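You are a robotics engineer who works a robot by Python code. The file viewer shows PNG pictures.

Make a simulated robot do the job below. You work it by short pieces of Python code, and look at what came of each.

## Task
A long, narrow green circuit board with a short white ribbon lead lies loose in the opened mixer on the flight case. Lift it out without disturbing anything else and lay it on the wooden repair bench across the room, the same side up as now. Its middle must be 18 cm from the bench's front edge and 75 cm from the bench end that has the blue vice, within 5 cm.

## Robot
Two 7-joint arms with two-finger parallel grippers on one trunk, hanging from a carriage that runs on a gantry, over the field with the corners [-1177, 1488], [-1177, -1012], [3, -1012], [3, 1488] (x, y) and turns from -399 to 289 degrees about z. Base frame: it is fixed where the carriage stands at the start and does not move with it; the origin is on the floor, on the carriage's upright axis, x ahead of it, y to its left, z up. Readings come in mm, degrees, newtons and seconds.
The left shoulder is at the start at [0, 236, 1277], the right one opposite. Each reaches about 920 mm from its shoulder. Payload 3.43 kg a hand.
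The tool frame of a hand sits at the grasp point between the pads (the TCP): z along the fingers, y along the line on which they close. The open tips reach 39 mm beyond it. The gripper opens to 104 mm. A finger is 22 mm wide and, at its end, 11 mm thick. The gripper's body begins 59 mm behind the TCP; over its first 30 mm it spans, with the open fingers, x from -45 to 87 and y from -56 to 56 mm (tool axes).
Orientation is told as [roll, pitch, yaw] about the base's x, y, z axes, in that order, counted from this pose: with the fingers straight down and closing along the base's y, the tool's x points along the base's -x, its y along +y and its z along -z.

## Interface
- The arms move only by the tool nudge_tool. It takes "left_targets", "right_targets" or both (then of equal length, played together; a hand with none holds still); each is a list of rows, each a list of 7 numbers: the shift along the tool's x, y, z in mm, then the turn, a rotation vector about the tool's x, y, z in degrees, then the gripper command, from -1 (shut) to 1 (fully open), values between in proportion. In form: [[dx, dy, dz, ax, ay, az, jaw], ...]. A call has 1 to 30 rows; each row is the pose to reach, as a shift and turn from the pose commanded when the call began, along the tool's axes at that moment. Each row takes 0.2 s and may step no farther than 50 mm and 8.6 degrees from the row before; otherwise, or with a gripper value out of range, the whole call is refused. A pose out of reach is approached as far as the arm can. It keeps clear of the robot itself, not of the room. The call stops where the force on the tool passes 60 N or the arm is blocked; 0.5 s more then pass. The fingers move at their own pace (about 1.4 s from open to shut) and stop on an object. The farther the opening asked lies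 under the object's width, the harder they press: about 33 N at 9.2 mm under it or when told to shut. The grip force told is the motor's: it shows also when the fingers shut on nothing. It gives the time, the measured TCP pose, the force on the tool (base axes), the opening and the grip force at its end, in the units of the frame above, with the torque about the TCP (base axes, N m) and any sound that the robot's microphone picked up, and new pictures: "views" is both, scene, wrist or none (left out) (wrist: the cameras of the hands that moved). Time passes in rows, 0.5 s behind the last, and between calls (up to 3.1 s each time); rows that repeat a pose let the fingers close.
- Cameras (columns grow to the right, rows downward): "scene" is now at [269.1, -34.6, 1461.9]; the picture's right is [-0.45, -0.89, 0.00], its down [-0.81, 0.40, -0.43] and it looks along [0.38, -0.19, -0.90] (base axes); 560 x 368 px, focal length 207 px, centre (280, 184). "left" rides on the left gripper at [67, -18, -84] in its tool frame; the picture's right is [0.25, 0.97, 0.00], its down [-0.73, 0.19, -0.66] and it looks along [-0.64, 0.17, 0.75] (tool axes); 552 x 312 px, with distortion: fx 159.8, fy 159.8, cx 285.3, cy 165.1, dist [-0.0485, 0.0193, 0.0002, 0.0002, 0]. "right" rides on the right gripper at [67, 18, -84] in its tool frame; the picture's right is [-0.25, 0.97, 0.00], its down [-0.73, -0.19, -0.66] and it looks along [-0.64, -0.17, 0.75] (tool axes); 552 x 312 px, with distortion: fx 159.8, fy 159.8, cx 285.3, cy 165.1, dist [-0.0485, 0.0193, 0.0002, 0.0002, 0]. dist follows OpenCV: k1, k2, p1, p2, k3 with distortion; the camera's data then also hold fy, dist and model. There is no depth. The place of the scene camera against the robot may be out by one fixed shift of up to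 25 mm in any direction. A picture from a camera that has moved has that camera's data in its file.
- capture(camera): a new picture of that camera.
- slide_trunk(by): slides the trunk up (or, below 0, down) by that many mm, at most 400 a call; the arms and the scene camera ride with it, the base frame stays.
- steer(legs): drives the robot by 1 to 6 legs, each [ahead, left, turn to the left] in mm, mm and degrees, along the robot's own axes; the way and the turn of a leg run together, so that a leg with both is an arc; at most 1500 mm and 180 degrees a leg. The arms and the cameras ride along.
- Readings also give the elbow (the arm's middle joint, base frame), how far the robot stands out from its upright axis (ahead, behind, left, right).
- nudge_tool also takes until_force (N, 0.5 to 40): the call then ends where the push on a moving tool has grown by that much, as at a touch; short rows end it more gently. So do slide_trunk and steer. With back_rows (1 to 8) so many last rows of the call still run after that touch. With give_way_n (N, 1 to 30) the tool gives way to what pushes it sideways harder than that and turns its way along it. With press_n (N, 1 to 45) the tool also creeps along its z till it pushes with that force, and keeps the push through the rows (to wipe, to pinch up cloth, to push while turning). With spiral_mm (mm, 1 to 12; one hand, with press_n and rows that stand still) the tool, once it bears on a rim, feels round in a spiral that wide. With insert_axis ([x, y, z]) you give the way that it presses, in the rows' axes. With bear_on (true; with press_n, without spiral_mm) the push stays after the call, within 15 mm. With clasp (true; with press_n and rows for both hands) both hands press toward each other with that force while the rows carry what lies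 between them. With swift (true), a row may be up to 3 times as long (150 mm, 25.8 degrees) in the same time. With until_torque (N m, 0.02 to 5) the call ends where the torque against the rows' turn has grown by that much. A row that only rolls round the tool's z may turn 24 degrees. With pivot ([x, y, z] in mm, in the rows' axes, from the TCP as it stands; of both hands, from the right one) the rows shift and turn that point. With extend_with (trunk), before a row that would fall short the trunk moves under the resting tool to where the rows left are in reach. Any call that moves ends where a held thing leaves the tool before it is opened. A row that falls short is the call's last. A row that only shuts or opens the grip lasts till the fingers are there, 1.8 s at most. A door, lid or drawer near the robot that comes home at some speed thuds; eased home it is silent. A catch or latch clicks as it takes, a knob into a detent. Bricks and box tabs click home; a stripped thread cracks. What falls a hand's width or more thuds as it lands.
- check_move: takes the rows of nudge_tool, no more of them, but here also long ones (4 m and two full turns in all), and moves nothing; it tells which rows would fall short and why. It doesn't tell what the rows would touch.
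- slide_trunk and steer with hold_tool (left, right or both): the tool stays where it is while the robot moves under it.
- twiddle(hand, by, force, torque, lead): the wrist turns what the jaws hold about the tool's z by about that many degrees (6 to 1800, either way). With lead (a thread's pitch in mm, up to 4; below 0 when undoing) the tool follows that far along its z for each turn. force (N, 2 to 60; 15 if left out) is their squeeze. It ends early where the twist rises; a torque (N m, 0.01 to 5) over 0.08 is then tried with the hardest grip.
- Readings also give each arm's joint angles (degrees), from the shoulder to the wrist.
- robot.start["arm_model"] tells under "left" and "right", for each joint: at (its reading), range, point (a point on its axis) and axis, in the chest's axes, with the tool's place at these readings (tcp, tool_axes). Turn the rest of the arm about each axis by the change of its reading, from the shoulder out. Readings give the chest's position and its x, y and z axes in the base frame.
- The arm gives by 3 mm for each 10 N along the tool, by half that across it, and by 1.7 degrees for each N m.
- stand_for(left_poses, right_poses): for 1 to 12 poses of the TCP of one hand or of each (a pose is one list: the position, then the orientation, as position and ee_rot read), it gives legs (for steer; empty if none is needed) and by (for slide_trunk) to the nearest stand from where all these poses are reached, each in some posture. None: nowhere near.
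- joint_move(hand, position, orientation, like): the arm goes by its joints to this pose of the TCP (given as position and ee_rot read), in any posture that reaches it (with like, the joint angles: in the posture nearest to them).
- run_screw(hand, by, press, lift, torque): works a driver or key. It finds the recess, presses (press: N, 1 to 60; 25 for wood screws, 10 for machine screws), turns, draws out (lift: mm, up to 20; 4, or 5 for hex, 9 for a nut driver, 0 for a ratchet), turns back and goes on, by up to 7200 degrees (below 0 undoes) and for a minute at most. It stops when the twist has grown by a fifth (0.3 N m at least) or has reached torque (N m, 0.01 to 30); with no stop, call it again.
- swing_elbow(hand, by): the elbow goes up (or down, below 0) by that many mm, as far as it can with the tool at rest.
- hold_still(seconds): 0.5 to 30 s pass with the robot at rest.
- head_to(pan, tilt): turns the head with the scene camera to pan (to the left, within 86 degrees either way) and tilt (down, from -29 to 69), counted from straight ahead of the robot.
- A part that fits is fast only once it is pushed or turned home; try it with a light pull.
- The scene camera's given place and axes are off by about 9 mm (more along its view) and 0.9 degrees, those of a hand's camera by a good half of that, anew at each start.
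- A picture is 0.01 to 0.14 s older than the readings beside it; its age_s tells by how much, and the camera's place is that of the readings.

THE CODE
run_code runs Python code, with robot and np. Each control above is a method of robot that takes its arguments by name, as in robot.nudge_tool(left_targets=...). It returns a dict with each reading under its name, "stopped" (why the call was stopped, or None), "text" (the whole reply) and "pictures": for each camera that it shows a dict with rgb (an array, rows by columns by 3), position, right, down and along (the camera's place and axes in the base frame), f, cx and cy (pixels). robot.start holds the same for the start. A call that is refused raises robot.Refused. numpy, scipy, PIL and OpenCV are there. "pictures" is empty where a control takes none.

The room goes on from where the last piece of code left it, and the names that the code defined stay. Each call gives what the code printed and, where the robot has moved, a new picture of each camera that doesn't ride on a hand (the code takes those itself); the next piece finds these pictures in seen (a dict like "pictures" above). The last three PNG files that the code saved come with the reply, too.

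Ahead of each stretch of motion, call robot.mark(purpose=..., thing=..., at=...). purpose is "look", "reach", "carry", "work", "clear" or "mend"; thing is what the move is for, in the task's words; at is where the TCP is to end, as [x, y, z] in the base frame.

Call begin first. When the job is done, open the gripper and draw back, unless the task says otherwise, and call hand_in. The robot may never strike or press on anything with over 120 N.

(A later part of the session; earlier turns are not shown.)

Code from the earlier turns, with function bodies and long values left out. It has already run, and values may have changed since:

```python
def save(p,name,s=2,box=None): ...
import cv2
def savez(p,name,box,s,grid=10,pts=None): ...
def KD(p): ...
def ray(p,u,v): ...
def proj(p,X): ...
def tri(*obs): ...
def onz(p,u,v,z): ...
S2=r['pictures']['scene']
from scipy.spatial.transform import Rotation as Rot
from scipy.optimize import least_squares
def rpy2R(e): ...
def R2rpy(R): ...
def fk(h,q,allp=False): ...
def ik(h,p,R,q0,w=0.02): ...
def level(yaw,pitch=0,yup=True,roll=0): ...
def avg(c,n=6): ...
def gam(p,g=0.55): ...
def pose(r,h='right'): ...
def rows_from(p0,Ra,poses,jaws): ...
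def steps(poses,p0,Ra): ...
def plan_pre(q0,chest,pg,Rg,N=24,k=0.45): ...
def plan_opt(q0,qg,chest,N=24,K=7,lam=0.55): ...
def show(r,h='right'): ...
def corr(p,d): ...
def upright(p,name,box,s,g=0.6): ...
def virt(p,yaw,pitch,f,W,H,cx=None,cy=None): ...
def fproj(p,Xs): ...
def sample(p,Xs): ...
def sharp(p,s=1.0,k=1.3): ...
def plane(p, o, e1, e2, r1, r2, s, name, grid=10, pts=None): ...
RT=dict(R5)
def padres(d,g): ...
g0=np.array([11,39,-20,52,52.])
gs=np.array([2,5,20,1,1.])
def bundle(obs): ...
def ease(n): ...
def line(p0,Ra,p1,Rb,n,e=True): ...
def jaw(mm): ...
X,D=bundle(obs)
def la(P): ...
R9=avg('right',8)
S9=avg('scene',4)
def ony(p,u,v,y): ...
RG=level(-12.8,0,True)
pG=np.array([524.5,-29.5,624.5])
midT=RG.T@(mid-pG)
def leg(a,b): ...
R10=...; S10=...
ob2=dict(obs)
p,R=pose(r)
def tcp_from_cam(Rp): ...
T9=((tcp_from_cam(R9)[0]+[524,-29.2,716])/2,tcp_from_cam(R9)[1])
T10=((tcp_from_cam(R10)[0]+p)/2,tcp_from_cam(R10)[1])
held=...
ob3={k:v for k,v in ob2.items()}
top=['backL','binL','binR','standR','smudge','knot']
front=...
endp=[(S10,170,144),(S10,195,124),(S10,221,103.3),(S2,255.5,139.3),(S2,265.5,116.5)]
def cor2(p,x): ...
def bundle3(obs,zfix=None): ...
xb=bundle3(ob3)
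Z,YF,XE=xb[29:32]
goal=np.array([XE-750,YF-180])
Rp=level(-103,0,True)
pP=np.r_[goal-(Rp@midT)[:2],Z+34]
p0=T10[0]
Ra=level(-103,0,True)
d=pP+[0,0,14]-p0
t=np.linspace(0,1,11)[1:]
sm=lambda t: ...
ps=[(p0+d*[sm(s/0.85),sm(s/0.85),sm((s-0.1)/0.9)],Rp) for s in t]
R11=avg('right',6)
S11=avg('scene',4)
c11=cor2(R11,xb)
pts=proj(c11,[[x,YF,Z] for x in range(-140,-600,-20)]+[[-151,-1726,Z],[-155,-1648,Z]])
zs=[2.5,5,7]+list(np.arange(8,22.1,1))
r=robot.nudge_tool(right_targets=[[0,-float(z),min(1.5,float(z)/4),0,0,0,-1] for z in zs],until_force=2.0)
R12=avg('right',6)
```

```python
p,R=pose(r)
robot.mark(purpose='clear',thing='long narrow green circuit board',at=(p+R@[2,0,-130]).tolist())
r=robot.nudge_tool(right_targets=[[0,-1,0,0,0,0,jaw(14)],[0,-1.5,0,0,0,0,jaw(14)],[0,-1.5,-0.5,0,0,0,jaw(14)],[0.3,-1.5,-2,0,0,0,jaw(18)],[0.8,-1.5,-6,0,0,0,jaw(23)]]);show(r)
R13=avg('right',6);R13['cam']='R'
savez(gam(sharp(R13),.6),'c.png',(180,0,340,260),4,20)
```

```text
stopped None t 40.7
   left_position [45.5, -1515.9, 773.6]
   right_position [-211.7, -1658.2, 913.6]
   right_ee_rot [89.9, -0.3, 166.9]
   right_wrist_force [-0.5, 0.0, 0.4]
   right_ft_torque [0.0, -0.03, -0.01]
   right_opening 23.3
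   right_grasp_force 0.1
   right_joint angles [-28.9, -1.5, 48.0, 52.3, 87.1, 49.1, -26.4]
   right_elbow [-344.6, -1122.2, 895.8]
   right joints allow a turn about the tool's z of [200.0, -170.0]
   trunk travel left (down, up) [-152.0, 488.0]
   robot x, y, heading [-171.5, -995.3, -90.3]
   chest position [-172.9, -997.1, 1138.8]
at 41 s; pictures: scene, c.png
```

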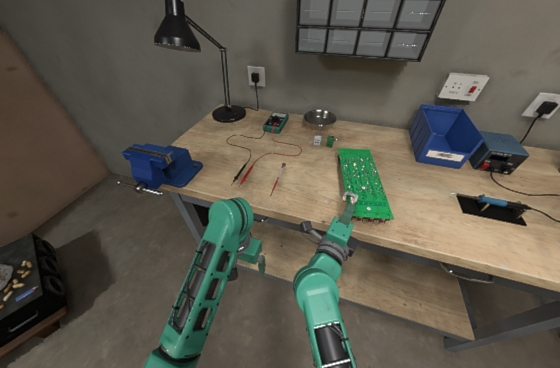

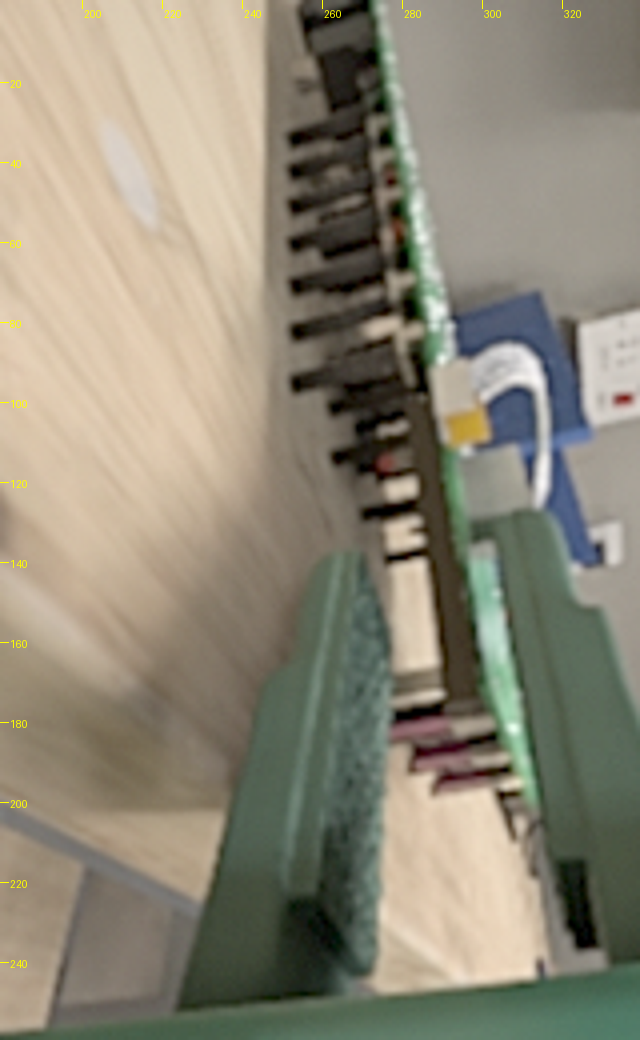

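```python
rows=[[0.5,0,-6,0,0,0,jaw(23)],[1,0,-20,0,0,0,jaw(23)],[1,0,-40,0,0,0,jaw(23)],[0,1,-62,0,0,0,jaw(23)],[-4,7,-84,0,0,0,jaw(40)],[-10,17,-104,0,0,0,jaw(70)],[-16,28,-121,0,0,0,1],[-21,38,-134,0,0,0,1],[-24,46,-143,0,0,0,1],[-25,50,-147,0,0,0,1]]
r=robot.nudge_tool(right_targets=rows);show(r)
S14=avg('scene',8);S14['cam']='S';S14['hd']=-90.3;R14=avg('right',4);R14['cam']='R'
cs=cor2(S14,xb)
plane(cs,[XE,YF,917.5],[-1,0,0],[0,1,0],(550,950),(-400,60),2,'a.png',50,[(750,-180)])
plane(cs,[XE,YF,Z],[-1,0,0],[0,1,0],(-100,1300),(-700,150),0.8,'b.png',100,[(0,0),(0,-300),(0,-500),(300,0),(1000,0)])
upright(R14,'c.png',(140,0,440,260),3,0.7)
a,b=np.meshgrid(np.arange(600,900.),np.arange(-370,30.))
im=sample(cs,np.array([XE,YF,917.5])+a[...,None]*[-1,0,0]+b[...,None]*[0,1,0]).astype(int)
m=((im[...,1]-im[...,0])>30).astype(np.uint8)
cn=max(cv2.findContours(m,cv2.RETR_EXTERNAL,cv2.CHAIN_APPROX_NONE)[0],key=cv2.contourArea)
(cx,cy),wh,an=cv2.minAreaRect(cn);print('from vice end',cx+600,'from front',370-cy,wh,an)
```

```text
stopped None t 43.1
   left_position [45.5, -1515.8, 773.6]
   right_position [-201.0, -1509.3, 961.9]
   right_ee_rot [89.9, -0.1, 167.2]
   right_wrist_force [-0.6, -0.3, -0.1]
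   right_ft_torque [0.01, 0.01, 0.05]
   right_opening 103.9
   right_grasp_force 0.1
   right_joint angles [-40.3, -31.4, 61.0, 78.8, 86.2, 64.4, -40.4]
   right_elbow [-388.0, -1019.5, 879.4]
   right joints allow a turn about the tool's z of [220.0, -140.0]
   trunk travel left (down, up) [-152.0, 488.0]
   robot x, y, heading [-171.5, -995.3, -90.3]
   chest position [-172.9, -997.0, 1138.8]
from vice end 749.7307434082031 from front 179.5826416015625 (315.6483459472656, 116.85872650146484) 78.35218811035156
at 43 s; pictures: scene, a.png, b.png, c.png
```

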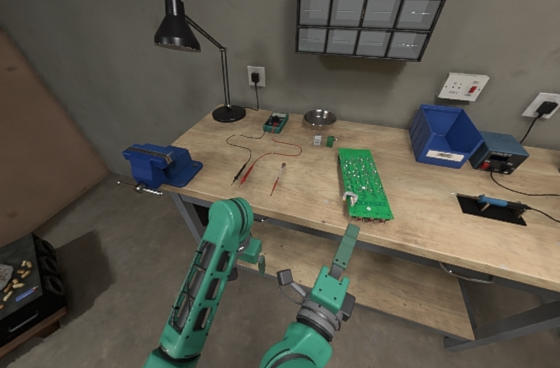

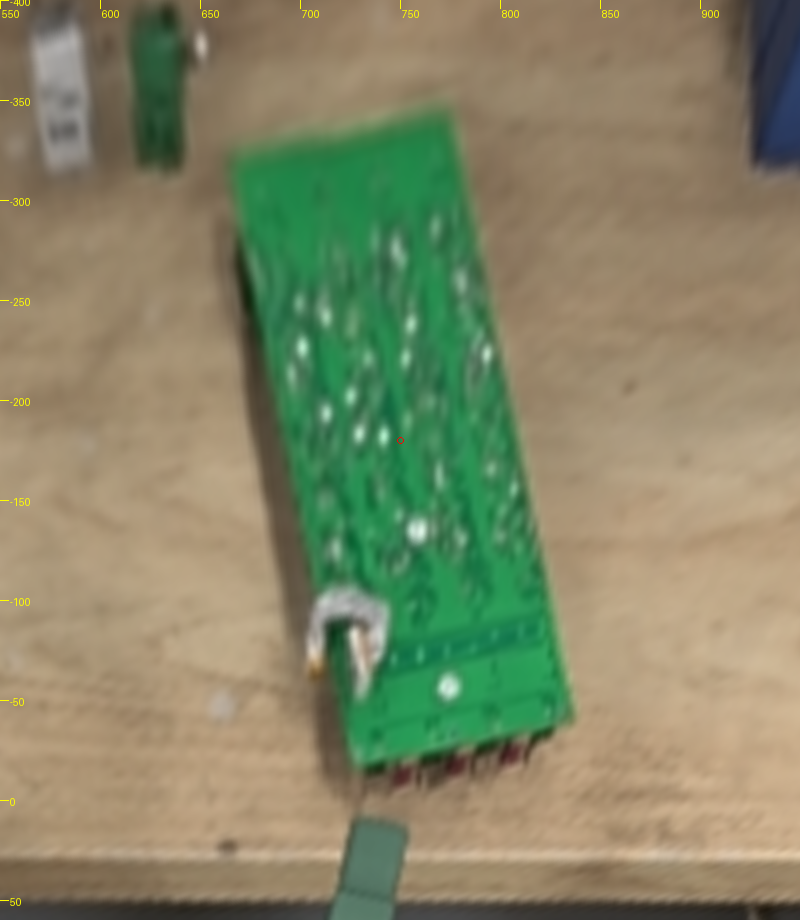

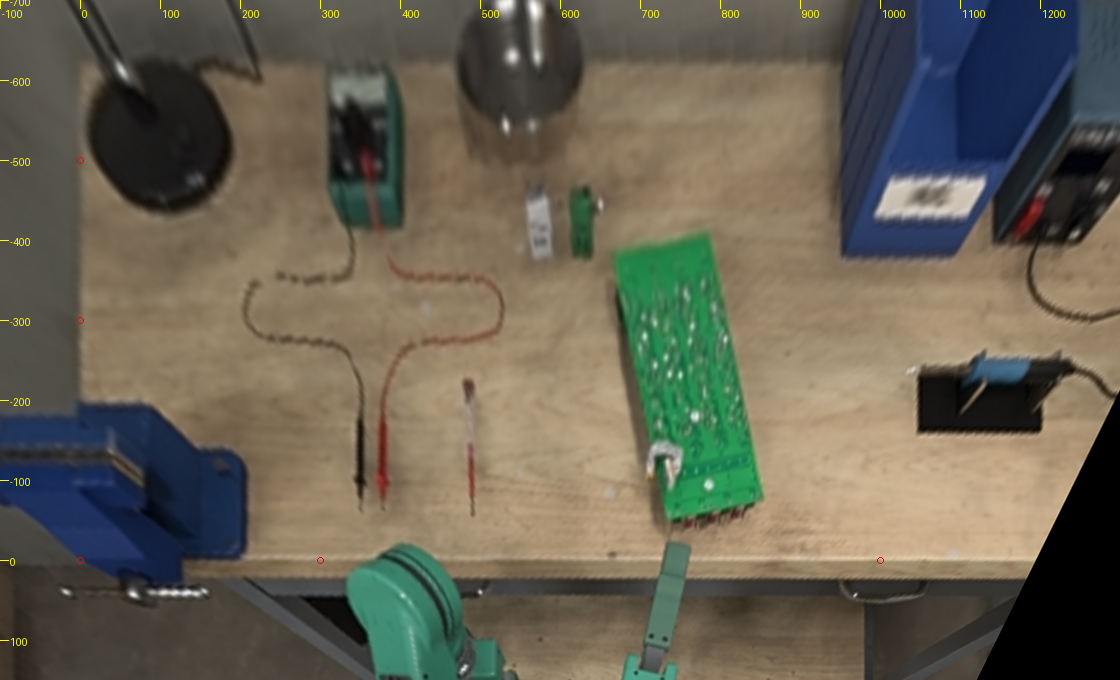

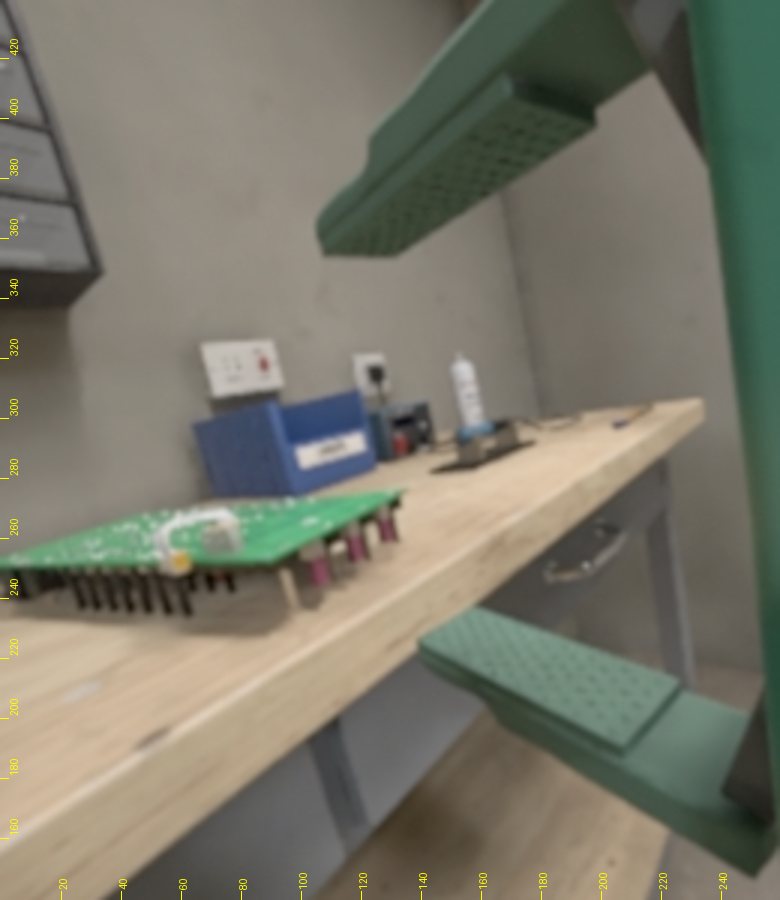

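Request:
hand_in()

```text
Handed in.
```

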